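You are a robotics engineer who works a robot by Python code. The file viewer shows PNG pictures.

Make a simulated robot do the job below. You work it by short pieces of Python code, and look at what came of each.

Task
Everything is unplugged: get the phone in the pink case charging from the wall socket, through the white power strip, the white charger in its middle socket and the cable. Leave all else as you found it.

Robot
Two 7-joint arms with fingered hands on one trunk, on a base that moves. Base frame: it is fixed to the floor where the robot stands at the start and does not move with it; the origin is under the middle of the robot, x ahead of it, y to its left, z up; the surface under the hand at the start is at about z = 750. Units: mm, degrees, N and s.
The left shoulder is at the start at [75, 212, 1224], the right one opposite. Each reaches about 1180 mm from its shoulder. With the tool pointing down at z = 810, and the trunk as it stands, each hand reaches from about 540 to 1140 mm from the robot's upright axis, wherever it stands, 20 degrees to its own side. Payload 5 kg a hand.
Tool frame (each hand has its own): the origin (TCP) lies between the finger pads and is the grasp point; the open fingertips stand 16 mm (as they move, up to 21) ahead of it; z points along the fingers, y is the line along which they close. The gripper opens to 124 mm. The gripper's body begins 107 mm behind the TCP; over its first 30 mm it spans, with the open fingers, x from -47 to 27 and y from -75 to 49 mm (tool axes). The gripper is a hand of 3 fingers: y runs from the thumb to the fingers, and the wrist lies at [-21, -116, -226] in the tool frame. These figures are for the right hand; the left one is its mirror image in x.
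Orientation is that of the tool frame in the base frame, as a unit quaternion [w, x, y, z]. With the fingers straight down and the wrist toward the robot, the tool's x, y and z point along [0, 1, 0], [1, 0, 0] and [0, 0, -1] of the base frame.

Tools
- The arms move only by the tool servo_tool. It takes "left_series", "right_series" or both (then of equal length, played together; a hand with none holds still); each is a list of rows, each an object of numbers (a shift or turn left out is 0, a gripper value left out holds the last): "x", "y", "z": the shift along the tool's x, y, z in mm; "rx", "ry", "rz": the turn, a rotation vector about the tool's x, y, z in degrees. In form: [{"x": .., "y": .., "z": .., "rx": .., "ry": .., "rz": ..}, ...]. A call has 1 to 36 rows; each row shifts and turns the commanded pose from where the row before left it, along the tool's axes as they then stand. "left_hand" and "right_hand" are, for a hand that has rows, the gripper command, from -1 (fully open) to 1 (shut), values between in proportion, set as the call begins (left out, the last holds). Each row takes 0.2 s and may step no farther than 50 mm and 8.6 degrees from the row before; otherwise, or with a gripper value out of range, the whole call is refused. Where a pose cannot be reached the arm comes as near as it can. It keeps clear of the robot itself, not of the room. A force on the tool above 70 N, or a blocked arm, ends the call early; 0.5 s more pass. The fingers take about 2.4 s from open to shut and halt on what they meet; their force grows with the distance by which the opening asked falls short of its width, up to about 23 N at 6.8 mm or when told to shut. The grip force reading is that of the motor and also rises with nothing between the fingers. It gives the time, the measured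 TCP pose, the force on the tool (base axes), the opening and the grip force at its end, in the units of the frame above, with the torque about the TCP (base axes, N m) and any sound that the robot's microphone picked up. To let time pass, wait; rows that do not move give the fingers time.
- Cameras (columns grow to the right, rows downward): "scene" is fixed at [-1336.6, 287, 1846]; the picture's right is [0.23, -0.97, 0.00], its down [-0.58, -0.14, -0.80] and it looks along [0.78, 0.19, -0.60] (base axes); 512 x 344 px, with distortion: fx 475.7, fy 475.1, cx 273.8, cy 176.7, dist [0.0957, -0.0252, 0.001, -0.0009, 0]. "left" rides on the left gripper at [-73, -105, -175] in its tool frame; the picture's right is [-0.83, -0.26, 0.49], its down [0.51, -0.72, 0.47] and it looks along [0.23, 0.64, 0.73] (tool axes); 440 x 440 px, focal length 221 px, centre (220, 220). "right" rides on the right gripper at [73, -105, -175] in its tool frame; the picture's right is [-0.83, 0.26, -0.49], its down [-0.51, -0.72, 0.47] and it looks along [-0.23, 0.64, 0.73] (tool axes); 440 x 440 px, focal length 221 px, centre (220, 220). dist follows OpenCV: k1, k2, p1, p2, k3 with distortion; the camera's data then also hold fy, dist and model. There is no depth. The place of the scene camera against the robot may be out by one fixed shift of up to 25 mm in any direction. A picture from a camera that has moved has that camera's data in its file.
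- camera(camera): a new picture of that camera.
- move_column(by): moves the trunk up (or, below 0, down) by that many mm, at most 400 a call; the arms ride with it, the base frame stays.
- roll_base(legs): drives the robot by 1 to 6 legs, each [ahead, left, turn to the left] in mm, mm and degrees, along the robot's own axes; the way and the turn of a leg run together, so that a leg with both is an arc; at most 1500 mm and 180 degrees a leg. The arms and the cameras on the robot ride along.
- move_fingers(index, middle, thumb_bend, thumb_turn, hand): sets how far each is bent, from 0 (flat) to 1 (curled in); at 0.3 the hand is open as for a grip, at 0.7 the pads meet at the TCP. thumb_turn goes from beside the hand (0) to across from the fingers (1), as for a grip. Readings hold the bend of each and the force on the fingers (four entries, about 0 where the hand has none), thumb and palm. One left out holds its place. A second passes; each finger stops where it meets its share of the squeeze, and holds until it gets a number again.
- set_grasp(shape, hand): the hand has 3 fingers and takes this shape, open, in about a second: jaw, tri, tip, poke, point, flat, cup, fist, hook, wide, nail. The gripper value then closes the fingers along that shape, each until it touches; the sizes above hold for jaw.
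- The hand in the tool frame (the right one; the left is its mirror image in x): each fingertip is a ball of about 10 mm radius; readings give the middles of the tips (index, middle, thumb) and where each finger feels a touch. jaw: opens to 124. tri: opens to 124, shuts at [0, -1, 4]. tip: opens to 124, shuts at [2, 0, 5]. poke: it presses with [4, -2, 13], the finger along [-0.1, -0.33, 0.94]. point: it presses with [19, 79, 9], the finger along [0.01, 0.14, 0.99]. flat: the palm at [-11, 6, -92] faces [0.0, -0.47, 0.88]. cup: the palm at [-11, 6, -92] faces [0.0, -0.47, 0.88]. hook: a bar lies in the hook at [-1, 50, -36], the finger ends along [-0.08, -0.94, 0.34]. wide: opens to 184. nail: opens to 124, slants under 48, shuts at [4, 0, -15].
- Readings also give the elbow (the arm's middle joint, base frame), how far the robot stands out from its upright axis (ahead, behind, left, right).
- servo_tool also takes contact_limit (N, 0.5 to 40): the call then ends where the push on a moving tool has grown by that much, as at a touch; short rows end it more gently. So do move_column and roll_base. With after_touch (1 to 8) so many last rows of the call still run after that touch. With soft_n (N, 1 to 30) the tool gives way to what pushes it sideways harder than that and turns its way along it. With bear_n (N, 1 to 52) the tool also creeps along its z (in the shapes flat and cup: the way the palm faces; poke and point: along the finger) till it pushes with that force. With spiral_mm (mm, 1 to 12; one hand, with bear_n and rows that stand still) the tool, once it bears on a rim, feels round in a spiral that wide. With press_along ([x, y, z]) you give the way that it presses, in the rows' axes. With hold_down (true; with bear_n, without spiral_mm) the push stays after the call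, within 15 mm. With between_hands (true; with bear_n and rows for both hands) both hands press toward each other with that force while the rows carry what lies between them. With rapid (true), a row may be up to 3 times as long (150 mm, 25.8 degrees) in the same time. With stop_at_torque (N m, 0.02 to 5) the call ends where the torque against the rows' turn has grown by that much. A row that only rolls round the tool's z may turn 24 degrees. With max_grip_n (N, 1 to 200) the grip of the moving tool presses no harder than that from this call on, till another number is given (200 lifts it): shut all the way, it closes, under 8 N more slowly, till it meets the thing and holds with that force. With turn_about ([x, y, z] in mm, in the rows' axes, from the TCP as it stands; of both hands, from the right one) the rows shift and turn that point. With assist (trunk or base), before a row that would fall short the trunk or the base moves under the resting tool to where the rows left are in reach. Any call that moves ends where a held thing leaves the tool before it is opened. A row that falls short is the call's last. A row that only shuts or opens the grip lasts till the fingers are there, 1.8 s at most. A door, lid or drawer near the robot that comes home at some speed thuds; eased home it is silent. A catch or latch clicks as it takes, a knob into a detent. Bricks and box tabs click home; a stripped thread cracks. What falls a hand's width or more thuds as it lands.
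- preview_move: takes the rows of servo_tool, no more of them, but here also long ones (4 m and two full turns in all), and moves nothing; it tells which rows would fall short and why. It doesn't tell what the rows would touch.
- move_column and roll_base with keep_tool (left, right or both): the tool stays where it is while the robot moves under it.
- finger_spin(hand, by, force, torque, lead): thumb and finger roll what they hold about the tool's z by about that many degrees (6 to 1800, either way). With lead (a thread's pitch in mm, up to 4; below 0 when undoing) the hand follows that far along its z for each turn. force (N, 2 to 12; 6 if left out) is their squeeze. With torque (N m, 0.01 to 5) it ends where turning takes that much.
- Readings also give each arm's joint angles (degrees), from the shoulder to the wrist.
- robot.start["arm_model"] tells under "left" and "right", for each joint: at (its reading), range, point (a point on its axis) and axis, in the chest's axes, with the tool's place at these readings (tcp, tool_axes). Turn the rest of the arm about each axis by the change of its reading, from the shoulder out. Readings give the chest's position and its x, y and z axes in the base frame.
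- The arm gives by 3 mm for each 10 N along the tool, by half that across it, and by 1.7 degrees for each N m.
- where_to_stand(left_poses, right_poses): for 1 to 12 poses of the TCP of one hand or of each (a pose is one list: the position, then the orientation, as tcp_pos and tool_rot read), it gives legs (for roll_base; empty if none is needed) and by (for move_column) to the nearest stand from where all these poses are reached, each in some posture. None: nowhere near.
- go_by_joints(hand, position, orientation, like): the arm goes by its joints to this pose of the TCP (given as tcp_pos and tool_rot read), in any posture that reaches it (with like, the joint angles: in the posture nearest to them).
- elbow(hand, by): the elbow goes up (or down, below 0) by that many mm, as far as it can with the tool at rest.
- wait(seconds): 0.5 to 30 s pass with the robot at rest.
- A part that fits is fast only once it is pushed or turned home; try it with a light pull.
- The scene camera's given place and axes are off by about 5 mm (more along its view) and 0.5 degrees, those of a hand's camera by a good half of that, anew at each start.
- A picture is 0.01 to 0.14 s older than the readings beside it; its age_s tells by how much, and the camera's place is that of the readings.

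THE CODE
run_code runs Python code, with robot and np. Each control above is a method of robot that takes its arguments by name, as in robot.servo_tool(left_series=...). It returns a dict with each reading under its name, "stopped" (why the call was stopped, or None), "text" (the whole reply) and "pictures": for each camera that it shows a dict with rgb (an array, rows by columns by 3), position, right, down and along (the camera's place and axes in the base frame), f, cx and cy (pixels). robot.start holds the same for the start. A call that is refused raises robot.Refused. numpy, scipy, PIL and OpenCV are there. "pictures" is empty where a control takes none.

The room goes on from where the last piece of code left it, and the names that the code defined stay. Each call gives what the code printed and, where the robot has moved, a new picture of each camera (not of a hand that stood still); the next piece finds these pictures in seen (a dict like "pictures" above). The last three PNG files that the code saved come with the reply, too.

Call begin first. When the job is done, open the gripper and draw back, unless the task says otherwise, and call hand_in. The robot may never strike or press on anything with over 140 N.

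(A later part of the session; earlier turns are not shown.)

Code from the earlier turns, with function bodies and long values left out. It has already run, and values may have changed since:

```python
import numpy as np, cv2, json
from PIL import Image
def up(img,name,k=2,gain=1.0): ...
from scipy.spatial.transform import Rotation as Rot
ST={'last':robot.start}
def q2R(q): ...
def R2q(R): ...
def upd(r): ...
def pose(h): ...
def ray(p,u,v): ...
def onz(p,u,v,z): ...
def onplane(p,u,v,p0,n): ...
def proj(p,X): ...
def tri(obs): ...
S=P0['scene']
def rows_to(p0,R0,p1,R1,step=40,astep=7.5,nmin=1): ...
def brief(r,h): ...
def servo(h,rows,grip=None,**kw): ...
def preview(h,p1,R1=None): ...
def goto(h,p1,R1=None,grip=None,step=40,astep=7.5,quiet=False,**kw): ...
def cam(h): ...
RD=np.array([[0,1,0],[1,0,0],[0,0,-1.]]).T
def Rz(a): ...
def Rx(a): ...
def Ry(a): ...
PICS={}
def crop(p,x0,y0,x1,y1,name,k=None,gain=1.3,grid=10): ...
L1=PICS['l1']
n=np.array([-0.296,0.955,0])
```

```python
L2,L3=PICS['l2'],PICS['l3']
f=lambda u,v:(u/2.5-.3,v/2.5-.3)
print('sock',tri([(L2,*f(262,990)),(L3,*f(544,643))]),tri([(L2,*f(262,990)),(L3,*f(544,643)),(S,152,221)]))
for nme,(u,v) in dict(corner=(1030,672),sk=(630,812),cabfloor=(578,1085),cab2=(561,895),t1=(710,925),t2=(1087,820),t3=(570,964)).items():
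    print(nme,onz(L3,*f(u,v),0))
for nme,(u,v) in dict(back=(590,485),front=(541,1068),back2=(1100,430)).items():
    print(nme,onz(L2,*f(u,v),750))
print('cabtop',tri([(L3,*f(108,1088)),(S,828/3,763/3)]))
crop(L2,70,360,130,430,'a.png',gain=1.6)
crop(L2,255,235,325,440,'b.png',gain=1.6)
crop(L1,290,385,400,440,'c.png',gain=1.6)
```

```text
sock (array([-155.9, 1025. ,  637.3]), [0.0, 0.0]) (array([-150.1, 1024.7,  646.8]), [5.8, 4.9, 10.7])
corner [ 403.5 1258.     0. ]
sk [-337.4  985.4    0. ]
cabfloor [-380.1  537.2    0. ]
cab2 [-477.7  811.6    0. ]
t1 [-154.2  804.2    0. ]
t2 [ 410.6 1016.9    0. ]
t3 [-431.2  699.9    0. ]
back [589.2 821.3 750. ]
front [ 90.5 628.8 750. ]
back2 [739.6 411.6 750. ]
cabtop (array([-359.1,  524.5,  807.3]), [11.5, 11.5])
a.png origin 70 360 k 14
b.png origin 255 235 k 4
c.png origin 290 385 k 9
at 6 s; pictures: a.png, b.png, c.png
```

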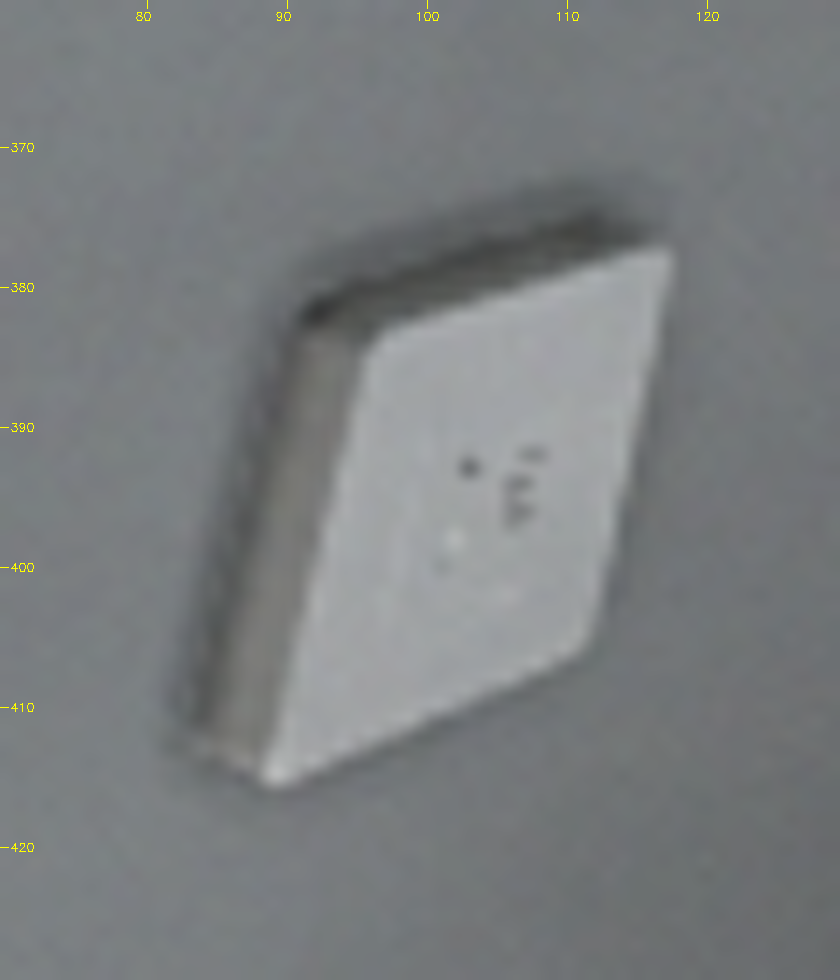

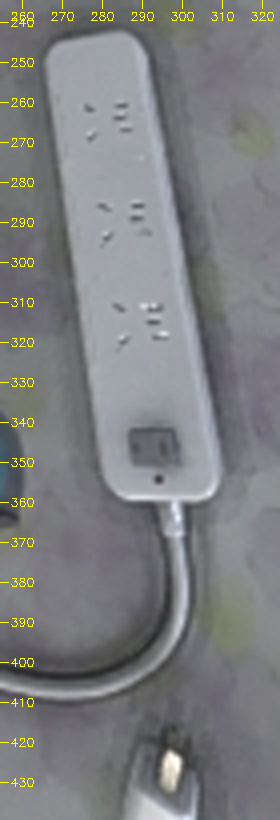

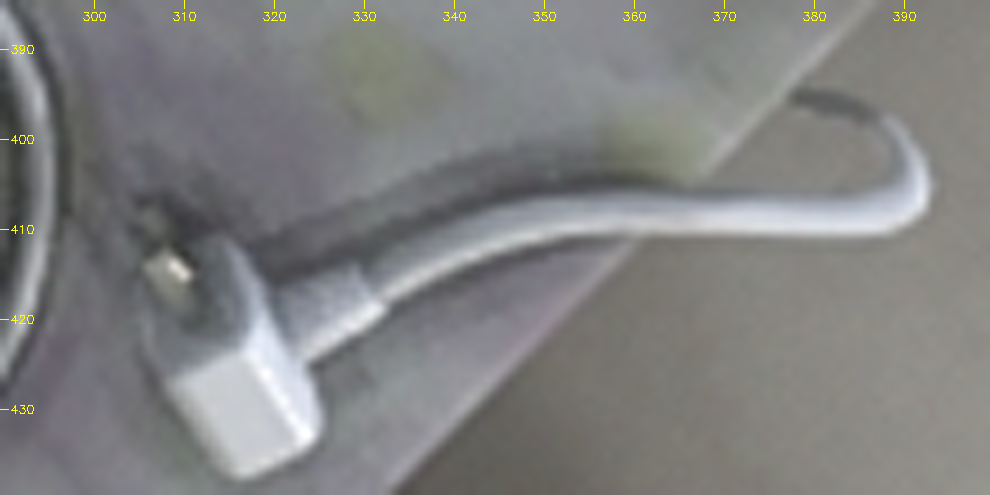

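```python
TH=20.4
RW=Rz(TH)
def W(u,v,z): return RW@np.array([u,v,z],float)
def UV(p): return RW.T@np.array(p,float)
for pos,R in [([560,-250,1100],Ry(20)@RD),([500,-350,1100],Rz(-20)@Ry(20)@RD)]:
    print(preview('right',pos,R))
r=goto('right',[560,-250,1100],Ry(20)@RD)
PICS['r1']=cam('right'); up(PICS['r1']['rgb'],'a.png',2.5,1.1)
r=goto('right',[350,-600,1100],Rz(-70)@Ry(10)@RD)
PICS['r2']=cam('right'); up(PICS['r2']['rgb'],'b.png',2.5,1.1)
```

```text
every row is in reach
right fingertips at the last pose, as now bent (base frame): [[625.0, -240.0, 1071.0], [626.0, -265.0, 1069.0], [492.0, -249.0, 1122.0]]
every row is in reach
right fingertips at the last pose, as now bent (base frame): [[565.0, -363.0, 1071.0], [557.0, -387.0, 1070.0], [436.0, -326.0, 1122.0]]
right pos [ 559.9 -247.8 1098.3] q [-0.122, 0.697, 0.696, -0.12] F [1.0, -0.7, -0.7] M [0.01, 0.0, 0.0] w 123.8 g 0.1 stop: None
   err [-0.1  2.2 -1.7] 0.3 J [98.0, 60.0, -47.2, 127.5, 80.9, -107.6, 59.2]
right pos [ 352.5 -601.5 1101.9] q [-0.085, 0.981, 0.174, -0.016] F [0.0, -0.5, 0.2] M [-0.01, 0.0, -0.02] w 123.8 g 0.0 stop: None
   err [ 2.5 -1.5  1.9] 0.2 J [95.7, 121.8, -57.5, 135.4, 80.4, -89.2, 87.0]
at 11 s; pictures: scene, right, a.png, b.png
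```

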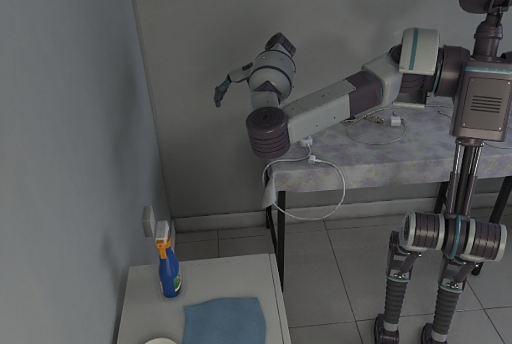

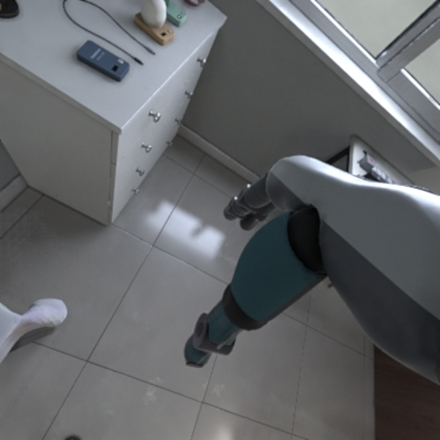

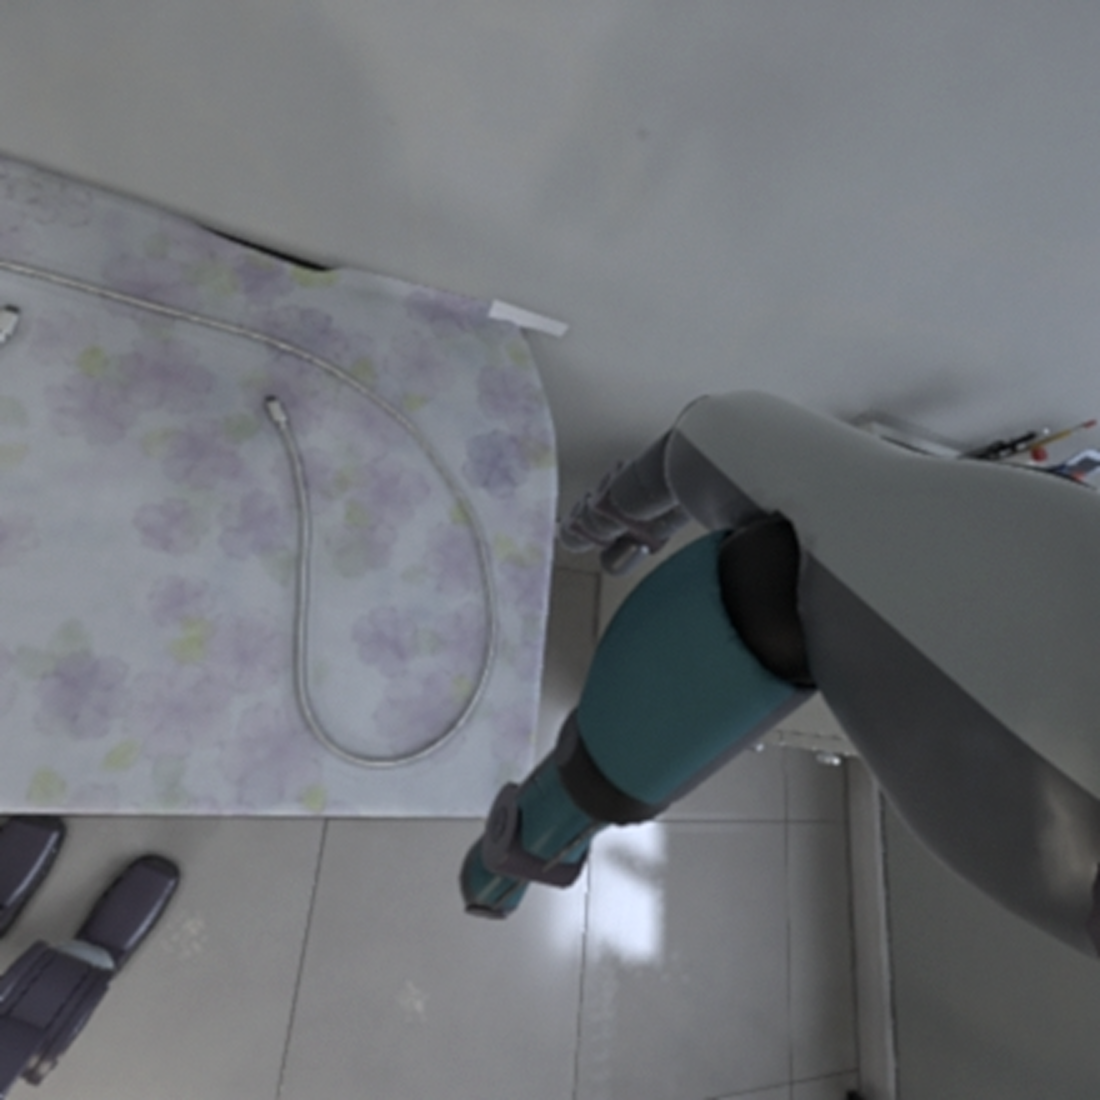

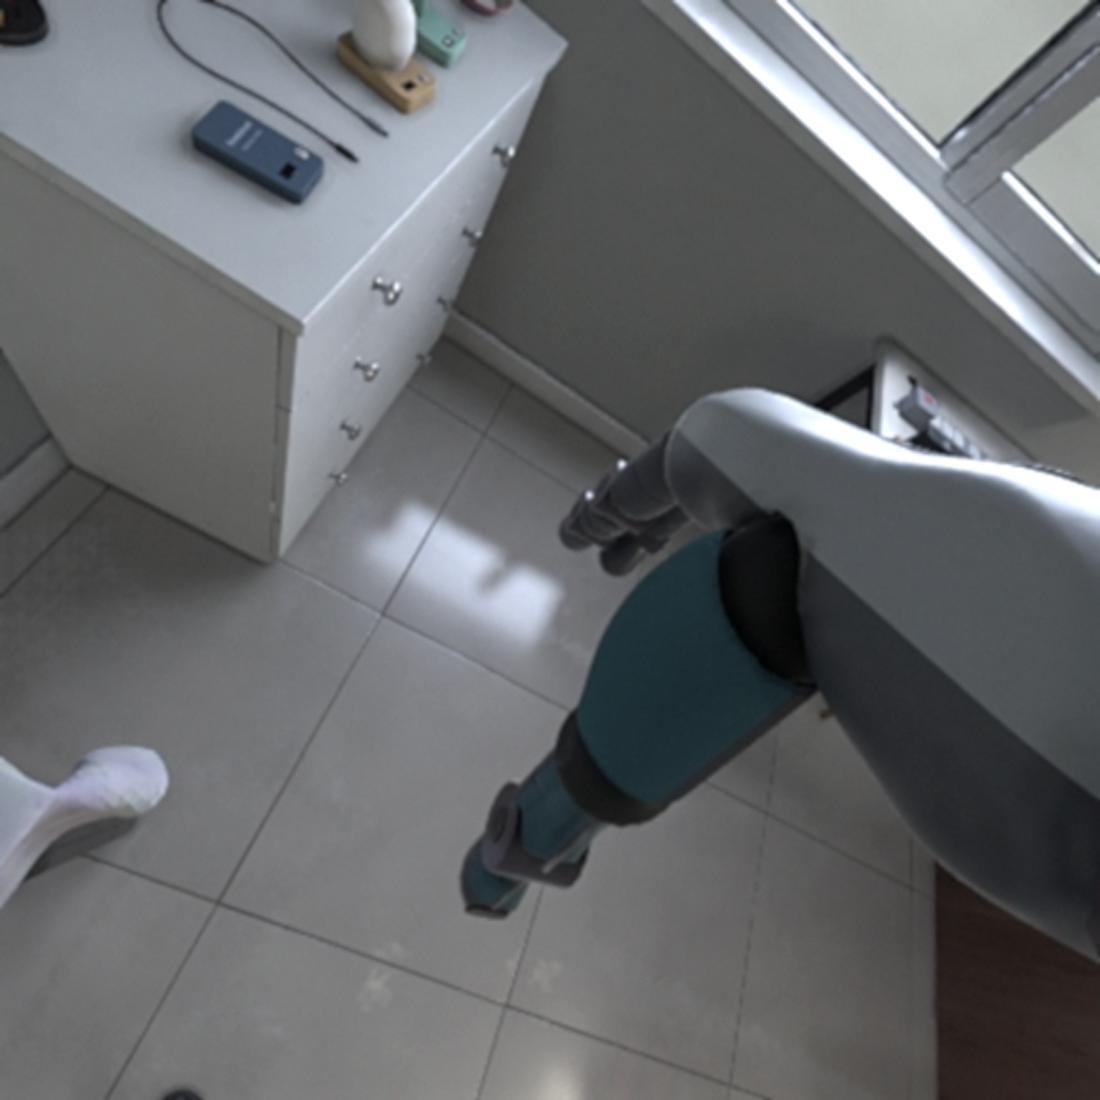

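```python
def ortho(p,u0,u1,v0,v1,z,name=None,s=None,gain=1.3,grid=20):
    # picture: up = +u, right = -v
    if s is None: s=1000/max(u1-u0,v1-v0)
    us=u1-(np.arange(int((u1-u0)*s))+.5)/s; vs=v1-(np.arange(int((v1-v0)*s))+.5)/s
    Vv,Uu=np.meshgrid(vs,us); X=np.stack([Uu,Vv,np.full_like(Uu,z)],-1)@RW.T
    m=proj(p,X).astype(np.float32)
    im=cv2.remap(p['rgb'],m[...,0],m[...,1],cv2.INTER_CUBIC)
    im=np.clip(im.astype(float)*gain,0,255).astype(np.uint8)
    if grid:
        for u in range(int(np.ceil(u0/grid))*grid,int(u1),grid):
            Y=int((u1-u)*s); cv2.line(im,(0,Y),(8,Y),(255,255,0),1); cv2.putText(im,str(u),(10,Y+4),0,0.4,(255,255,0),1)
            for v in range(int(np.ceil(v0/grid))*grid,int(v1),grid):
                cv2.circle(im,(int((v1-v)*s),Y),1,(255,255,0),-1)
        for v in range(int(np.ceil(v0/grid))*grid,int(v1),grid):
            X_=int((v1-v)*s); cv2.line(im,(X_,0),(X_,8),(255,255,0),1); cv2.putText(im,str(v),(X_-12,20),0,0.4,(255,255,0),1)
    if name: Image.fromarray(im).save(name)
    return im
r=goto('right',[560,-250,1100],Ry(20)@RD)
a=ortho(L1,250,900,-550,600,752,'a.png',s=1.3,grid=50)
a=ortho(PICS['r1'],250,900,-600,100,752,'b.png',s=1.3,grid=50)
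```

```text
right pos [ 560.3 -249.2 1098.7] q [-0.124, 0.695, 0.697, -0.125] F [0.4, 0.0, -0.2] M [0.02, -0.04, -0.04] w 123.8 g 0.1 stop: None
   err [ 0.3  0.8 -1.3] 0.3 J [100.9, 61.7, -51.7, 127.2, 81.9, -105.1, 59.0]
at 15 s; pictures: scene, right, a.png, b.png
```

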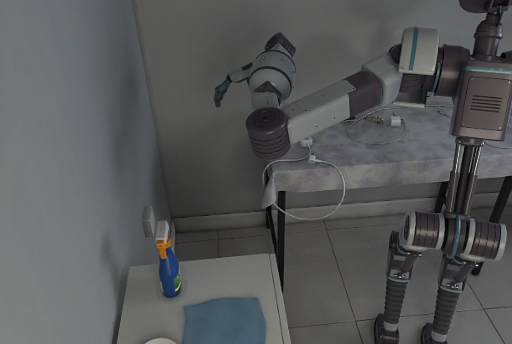

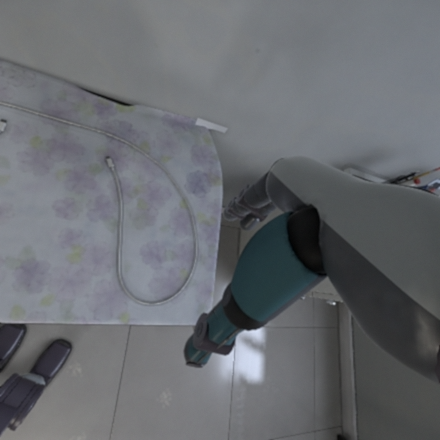

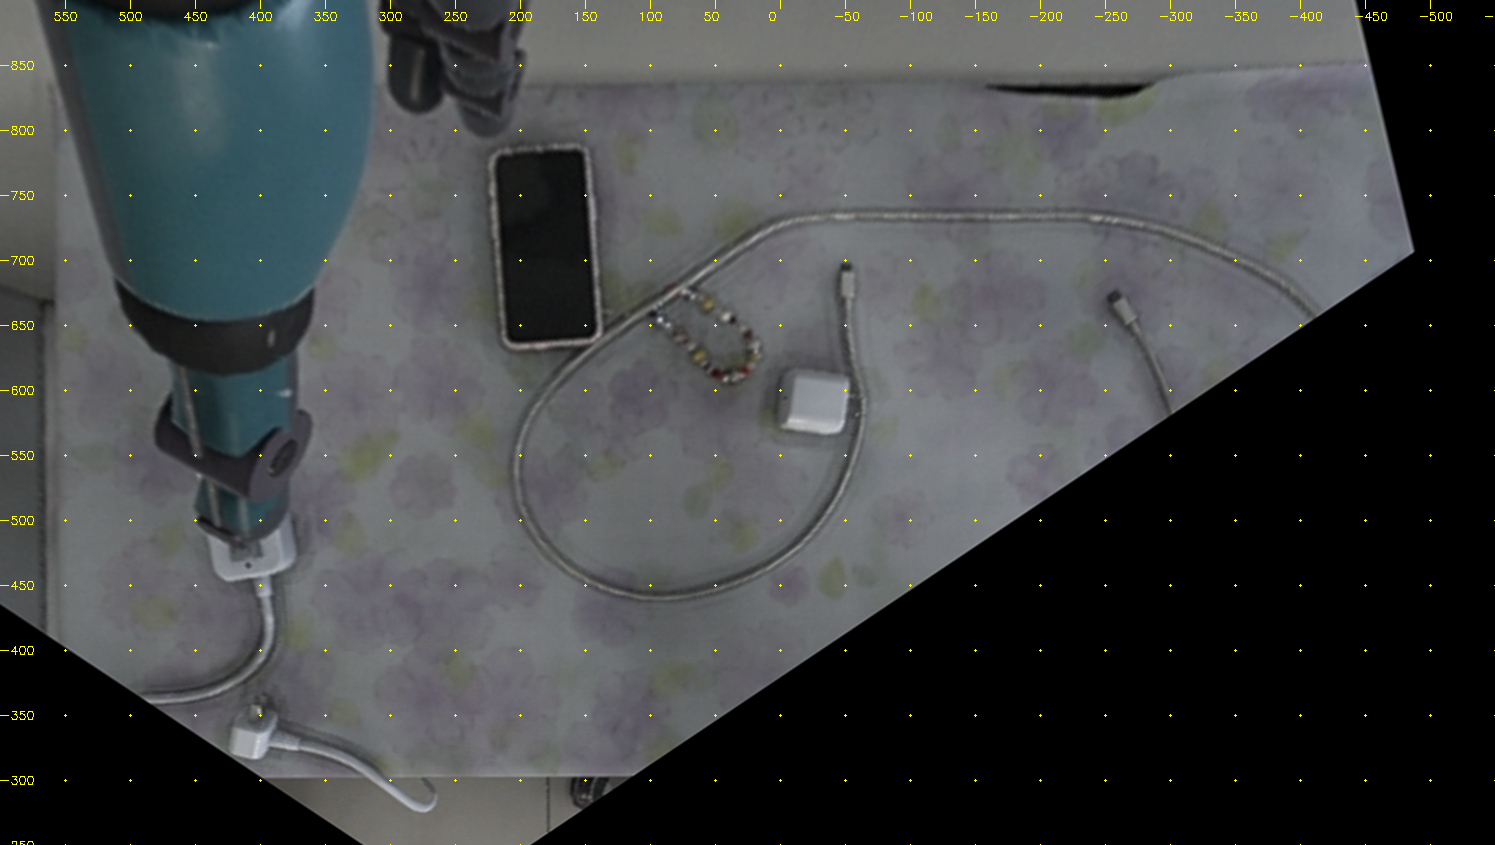

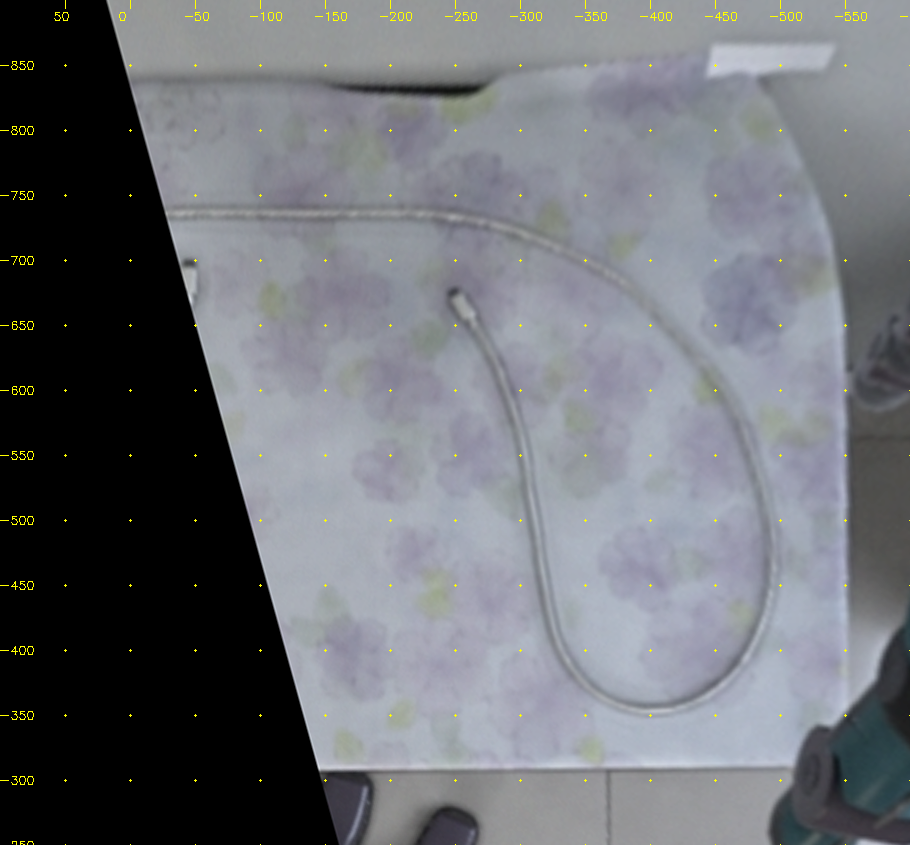

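```python
print(UV(onz(PICS['r2'],935/2.5,900/2.5,0)),UV(onz(PICS['r2'],935/2.5,1090/2.5,0)),UV(onz(PICS['r2'],110/2.5,1090/2.5,0)))
r=goto('right',[350,-600,1100],Rz(-70)@Ry(10)@RD)
print(preview('right',[50,-750,1050],Rz(-130)@RD))
print(preview('right',[0,-750,950],Rz(-140)@RD))
```

```text
[-1796.4 -1028.4     0. ] [-1788.6  -558.      0. ] [ 134.7 -148.2    0. ]
right pos [ 345.3 -601.2 1099.3] q [-0.087, 0.981, 0.173, -0.014] F [0.4, -0.3, -0.3] M [0.01, 0.02, -0.03] w 123.8 g 0.0 stop: None
   err [-4.7 -1.2 -0.7] 0.2 J [98.2, 121.9, -59.9, 136.0, 79.6, -89.7, 86.8]
every row is in reach
right fingertips at the last pose, as now bent (base frame): [[13.0, -809.0, 1047.0], [-7.0, -794.0, 1046.0], [98.0, -694.0, 1049.0]]
right hand would fall short: row 7, 8 (row 7: joint 2 at its end (1 is at the shoulder); short by 22.0 mm and 4.0 degrees; another posture of the arm reaches the last pose; with assist the robot looks for a place from which the rows are in reach)
right fingertips at the last pose, as now bent (base frame): [[-47.0, -802.0, 947.0], [-64.0, -783.0, 946.0], [57.0, -703.0, 949.0]]
at 17 s; pictures: scene, right
```

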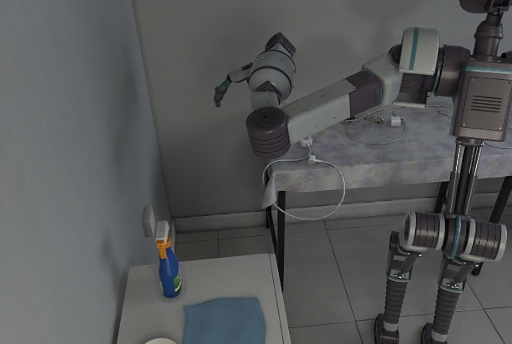

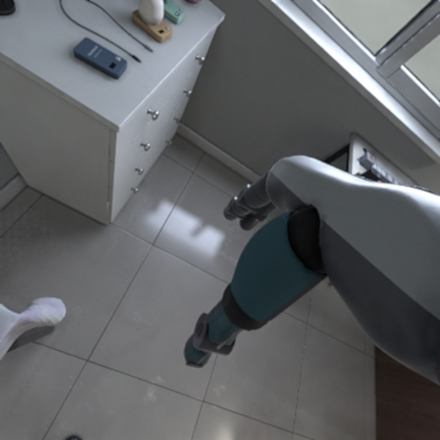

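```python
r=goto('right',[50,-750,1050],Rz(-130)@RD)
PICS['r3']=cam('right'); up(PICS['r3']['rgb'],'a.png',2,1.1)
a=ortho(PICS['r3'],-2000,400,-1500,1200,0,'b.png',grid=200,gain=1.1)
```

```text
right pos [  51.9 -746.7 1051.4] q [-0.001, 0.94, -0.342, 0.0] F [0.0, -0.1, 0.1] M [-0.02, 0.0, 0.0] w 123.8 g 0.0 stop: None
   err [1.9 3.3 1.4] 0.1 J [121.3, 146.7, -82.2, 132.3, 58.9, -112.3, 106.1]
at 20 s; pictures: scene, right, a.png, b.png
```

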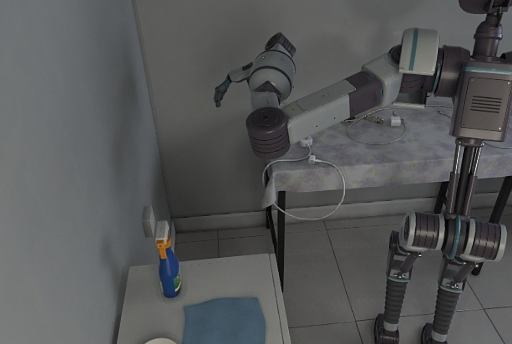

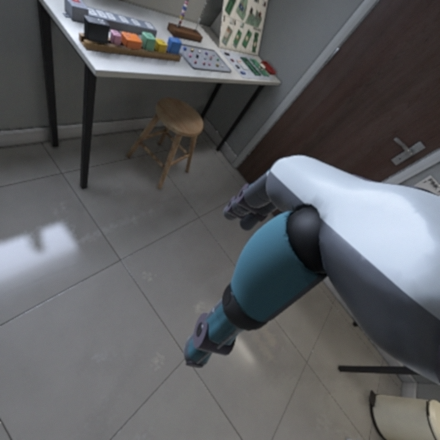

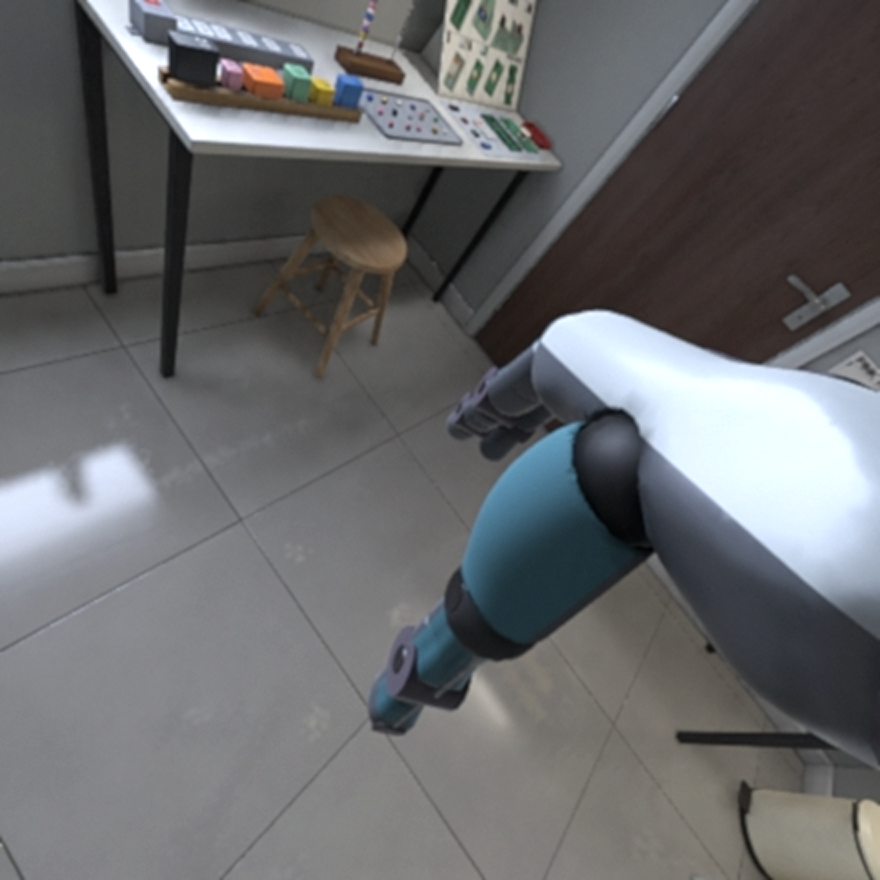

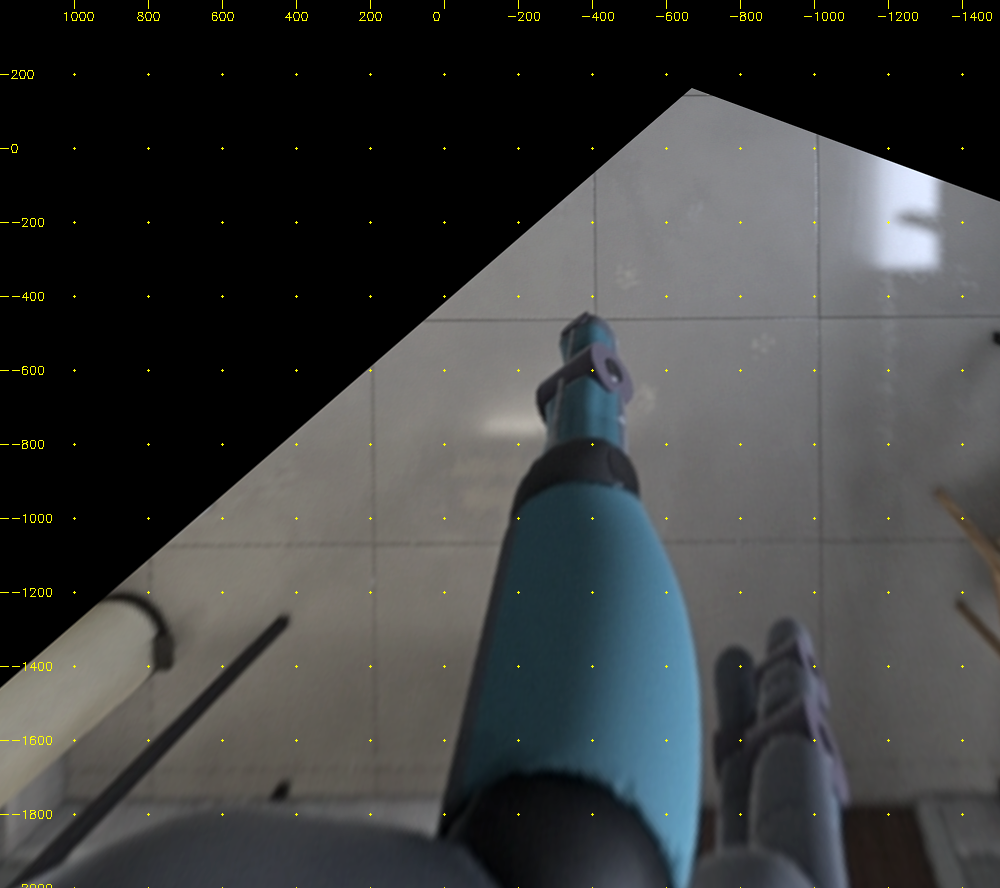

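```python
r=goto('right',[350,-600,1100],Rz(-70)@Ry(10)@RD)
r=goto('right',[600,-300,1000],RD)
r=goto('left',[400,600,1050],Rz(50)@RD)
r=goto('left',[580,350,1000],RD)
print(r['right_elbow'],r['left_elbow'],r['stands out'])
```

```text
right pos [ 351.6 -602.4 1098.1] q [-0.085, 0.981, 0.173, -0.015] F [-0.8, -0.3, 0.3] M [-0.01, 0.04, 0.01] w 123.8 g 0.1 stop: None
   err [ 1.6 -2.4 -1.9] 0.1 J [108.9, 118.4, -65.9, 135.5, 77.2, -96.4, 85.7]
right pos [ 600.6 -303.   997.5] q [0.003, 0.708, 0.706, -0.002] F [-0.5, 0.0, 0.7] M [0.02, 0.03, 0.03] w 123.8 g 0.0 stop: None
   err [ 0.6 -3.  -2.5] 0.4 J [99.5, 77.0, -70.3, 134.1, 56.6, -74.2, 59.7]
left pos [ 400.4  598.2 1053.5] q [0.001, 0.343, 0.939, -0.002] F [0.1, -0.3, -1.1] M [0.0, 0.0, 0.0] w 124.0 g 0.0 stop: None
   err [ 0.4 -1.8  3.5] 0.3 J [-41.5, 63.3, 86.1, 138.5, 59.7, -92.4, 66.8]
left pos [584.1 350.3 998. ] q [-0.005, 0.706, 0.709, 0.001] F [0.1, 0.0, 0.3] M [-0.01, 0.02, 0.0] w 124.0 g 0.1 stop: None
   err [ 4.1  0.3 -2. ] 0.6 J [-40.3, 96.0, 68.2, 134.3, 60.6, -66.0, 57.1]
[212.4, -671.0, 1195.8] [157.0, 682.9, 1238.8] [697.0, 265.0, 767.0, 754.0]
at 31 s; pictures: scene, right, left
```

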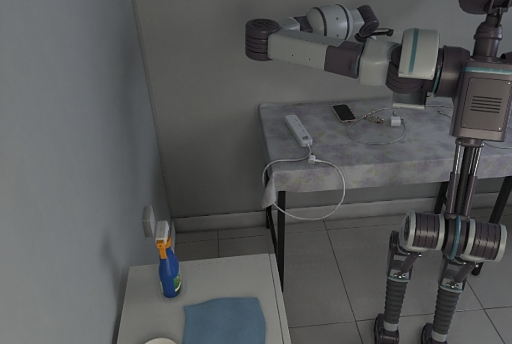

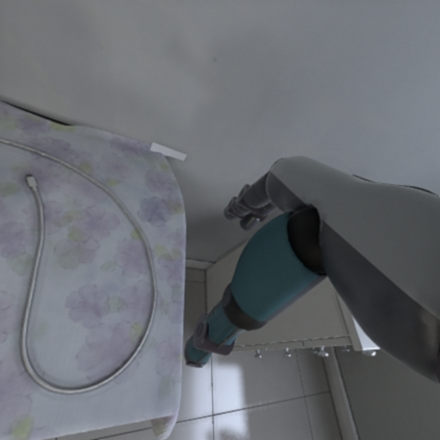

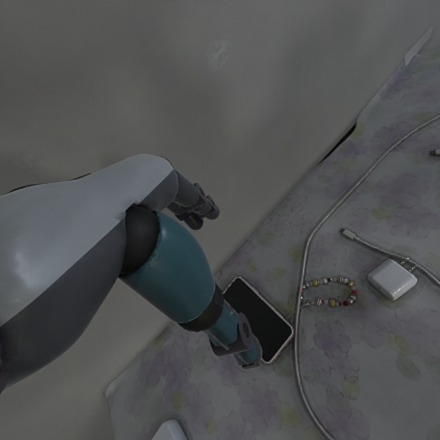

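```python
def base():
    return np.array(ST['last']['robot x, y, heading'],float)
def drive(u,v,head,**kw):
    b=base(); t=W(u,v,0); d=Rz(-b[2])@np.array([t[0]-b[0],t[1]-b[1],0])
    dh=head+TH-b[2]
    legs=[]
    if np.hypot(d[0],d[1])>3: legs.append([float(d[0]),float(d[1]),0])
    if abs(dh)>0.5: legs.append([0,0,float(dh)])
    r=upd(robot.roll_base(legs=legs,**kw)); b=base()
    print('base',UV([b[0],b[1],0])[:2],b[2]-TH,r['stopped'],r['stands out']); return r
r=drive(-200,80,0)
for h in ('left','right'): print(h,UV(pose(h)[0]),UV(r[h+'_elbow']))
```

```text
base [-200.4   76.5] 0.6000000000000014 None [697.0, 265.0, 766.0, 755.0]
left [383.6 434.4 998.2] [ -49.3  763.4 1239.8]
right [ 407.9 -219.1  999.2] [  19.9 -591.5 1194.6]
at 34 s; pictures: scene, right, left
```

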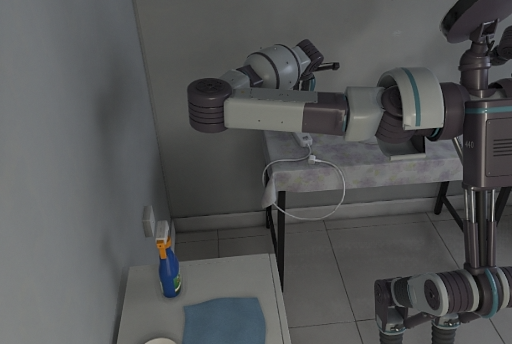

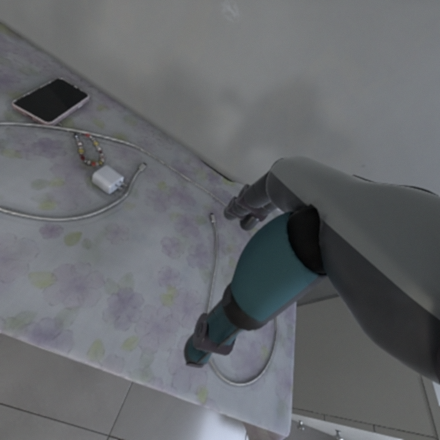

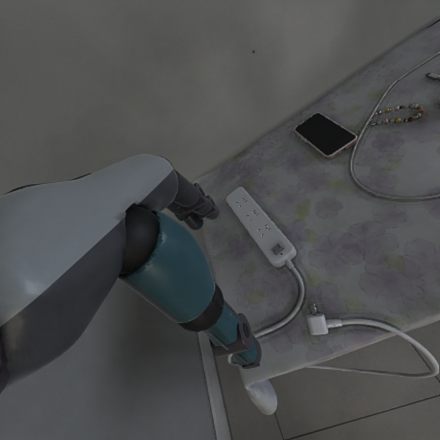

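```python
def wpose(h):
    p,R=pose(h); return UV(p),RW.T@R
def gw(h,p,R=None,grip=None,quiet=False,**kw):
    r=goto(h,W(*p),None if R is None else RW@R,grip=grip,quiet=True,**kw)
    if not quiet: wb(h,p,R)
    return r
def wb(h,p=None,R=None):
    r=ST['last'];q,Q=wpose(h)
    s=f"{h} uvz {q} F {UV(r[h+'_ft_force'])} M {np.round(UV(r[h+'_moment']),2).tolist()} w {r[h+'_width']} g {r[h+'_gripper_force']} stop: {r['stopped']}"
    if p is not None: s+=f"\n    err {q-np.array(p)}"
    if R is not None: s+=f" {np.degrees(Rot.from_matrix(Q@R.T).as_rotvec())}"
    s+=f" J {r[h+'_joint angles']} elbow {UV(r[h+'_elbow'])}"
    print(s)
def pw(h,p,R): return preview(h,W(*p),RW@R).split('\n')[0]
def around(p,X,rad,name,gain=1.4):
    u,v=proj(p,W(*X)); crop(p,u-rad,v-rad,u+rad,v+rad,name,gain=gain)
r=gw('left',[370,450,830],RD)
PICS['p1']=cam('left'); around(PICS['p1'],(335,400,765),45,'a.png')
r=gw('left',[370,380,830],Rz(-50)@Ry(15)@RD)
PICS['p2']=cam('left'); around(PICS['p2'],(335,400,765),45,'b.png')
```

```text
left uvz [369.5 448.4 831.8] F [-0.6  0.5  0.2] M [0.01, 0.02, -0.03] w 124.0 g 0.1 stop: None
    err [-0.5 -1.6  1.8] [-0.2 -0.1  0.1] J [-50.5, 97.4, 52.7, 130.4, 36.5, -49.6, 69.3] elbow [ -37.5  765.7 1219.2]
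a.png origin 253 247 k 11
left uvz [370.7 383.4 826.9] F [-0.1 -0.3  0.3] M [0.0, 0.0, 0.01] w 124.0 g 0.1 stop: None
    err [ 0.7  3.4 -3.1] [-0.1  0.  -0.2] J [-42.0, 113.0, 46.1, 120.3, 83.0, -42.0, 1.3] elbow [  76.8  724.1 1270.3]
b.png origin 219 247 k 11
at 38 s; pictures: scene, left, a.png, b.png
```

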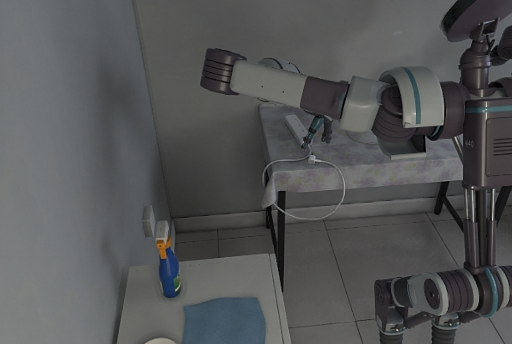

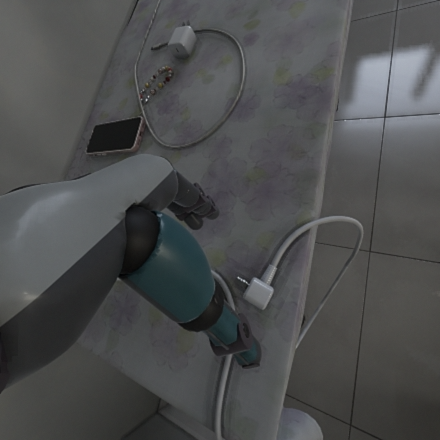

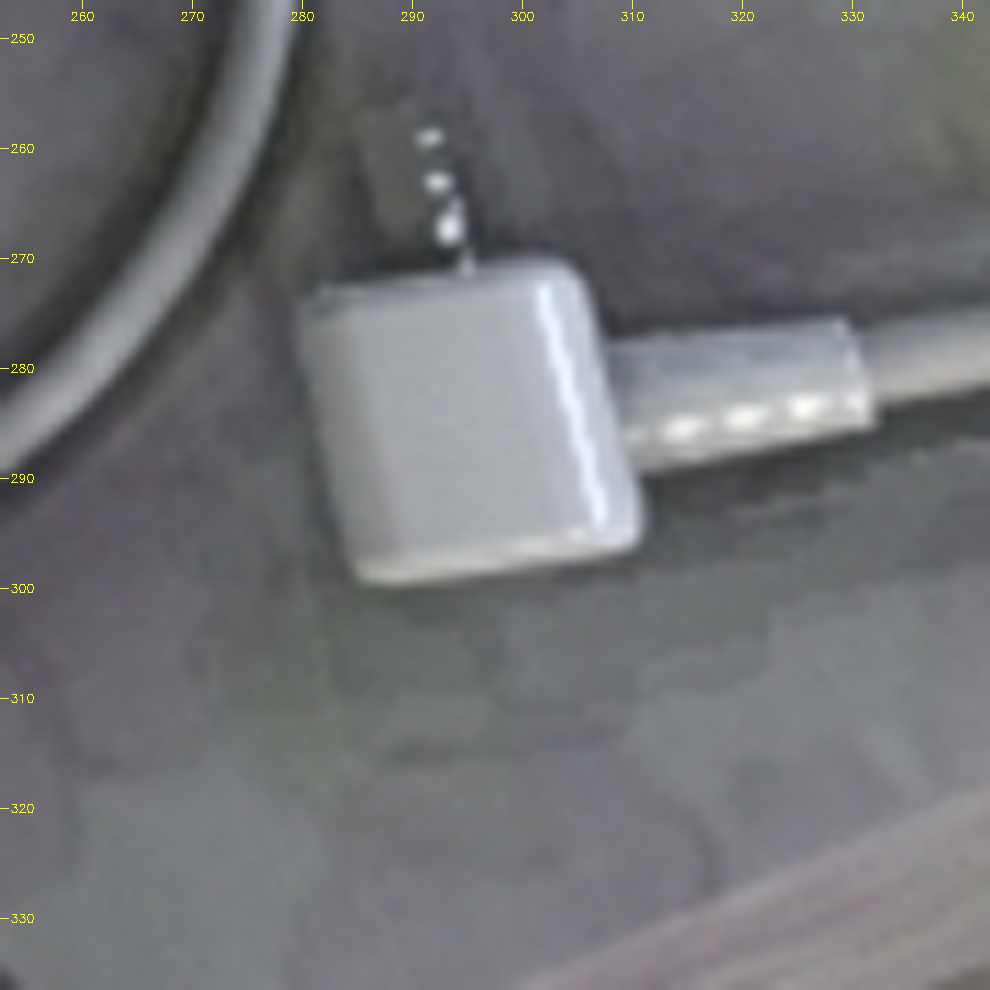

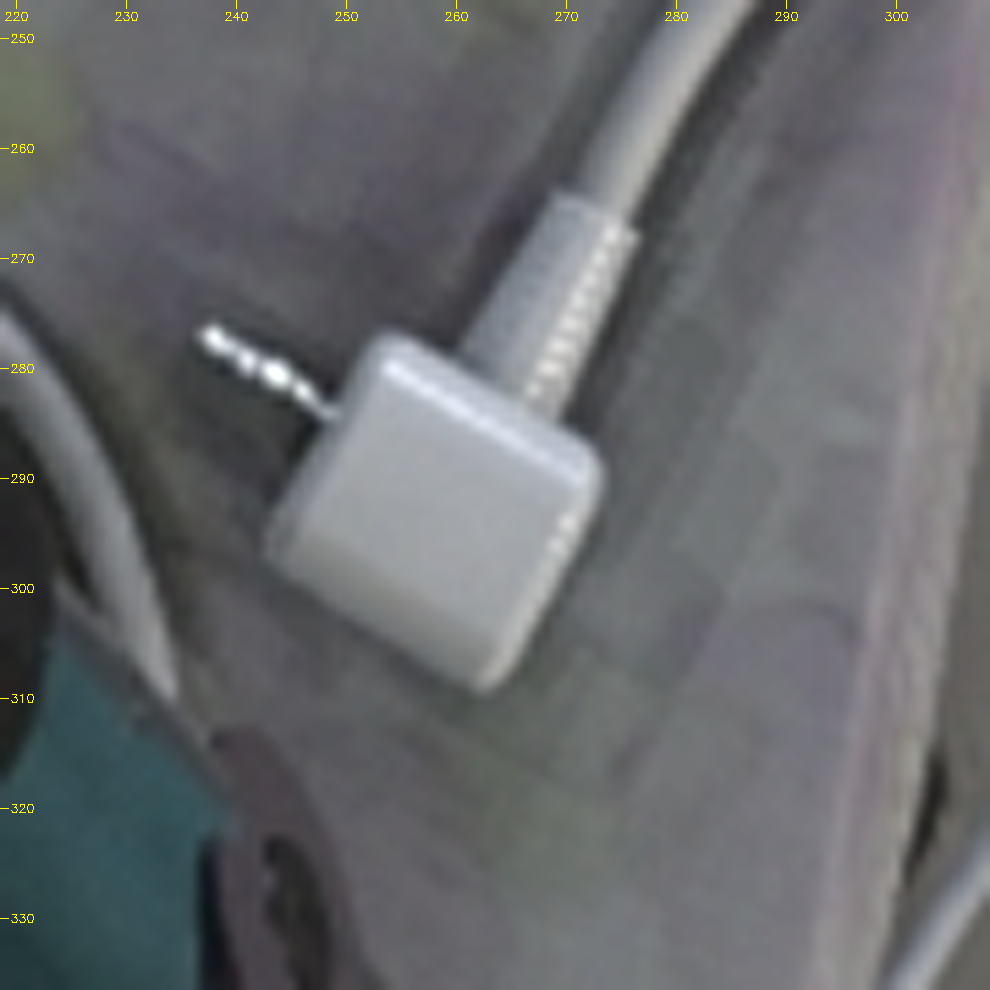

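```python
def snap(h,name):
    r=robot.camera(camera=h); p=r['pictures'][h]
    p=dict(p); p['hand']=h; p['tcp']=pose(h); PICS[name]=p; return p
for k in ('p1','p2'): PICS[k]['hand']='left'
r=gw('left',[440,380,850],Rz(-80)@Ry(20)@RD); snap('left','p3'); around(PICS['p3'],(335,400,765),45,'a.png')
r=gw('left',[520,440,850],Rz(-20)@Ry(15)@RD); snap('left','q1')
r=gw('left',[620,490,850],Rz(0)@Ry(20)@RD); snap('left','q2'); ortho(PICS['q2'],440,720,350,500,778,'b.png',grid=10)
r=gw('left',[620,490,850],Rz(40)@Ry(10)@RD); snap('left','q3'); ortho(PICS['q3'],440,720,350,500,778,'c.png',grid=10)
```

```text
left uvz [439.2 380.3 849.9] F [0.5 0.3 0.2] M [0.02, 0.03, -0.01] w 124.0 g 0.1 stop: None
    err [-0.8  0.3 -0.1] [ 0.3  0.2 -0.1] J [-43.6, 123.9, 50.6, 107.1, 104.9, -50.7, -40.4] elbow [ 154.9  674.7 1295.5]
a.png origin 285 211 k 11
left uvz [521.4 437.9 851.9] F [0.2 0.7 0.2] M [0.0, 0.0, -0.03] w 124.0 g 0.0 stop: None
    err [ 1.4 -2.1  1.9] [0.1 0.1 0.2] J [-38.9, 123.4, 43.5, 101.0, 88.3, -40.5, 23.1] elbow [ 144.   681.8 1306.1]
left uvz [618.  490.4 850.9] F [0.2 0.  0.5] M [-0.02, -0.03, -0.01] w 124.1 g 0.0 stop: None
    err [-2.   0.4  0.9] [-0.2 -0.4  0.1] J [-44.7, 132.2, 46.3, 79.8, 99.7, -46.5, 27.7] elbow [ 207.   630.7 1297.1]
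left uvz [621.8 490.8 849.2] F [-0.2  0.2  0.7] M [0.01, -0.01, 0.0] w 124.1 g 0.1 stop: None
    err [ 1.8  0.8 -0.8] [-0.2  0.   0.2] J [-37.6, 135.7, 36.2, 89.3, 77.4, -50.2, 90.6] elbow [ 209.6  615.  1334.2]
at 45 s; pictures: scene, left, a.png, b.png, c.png
```

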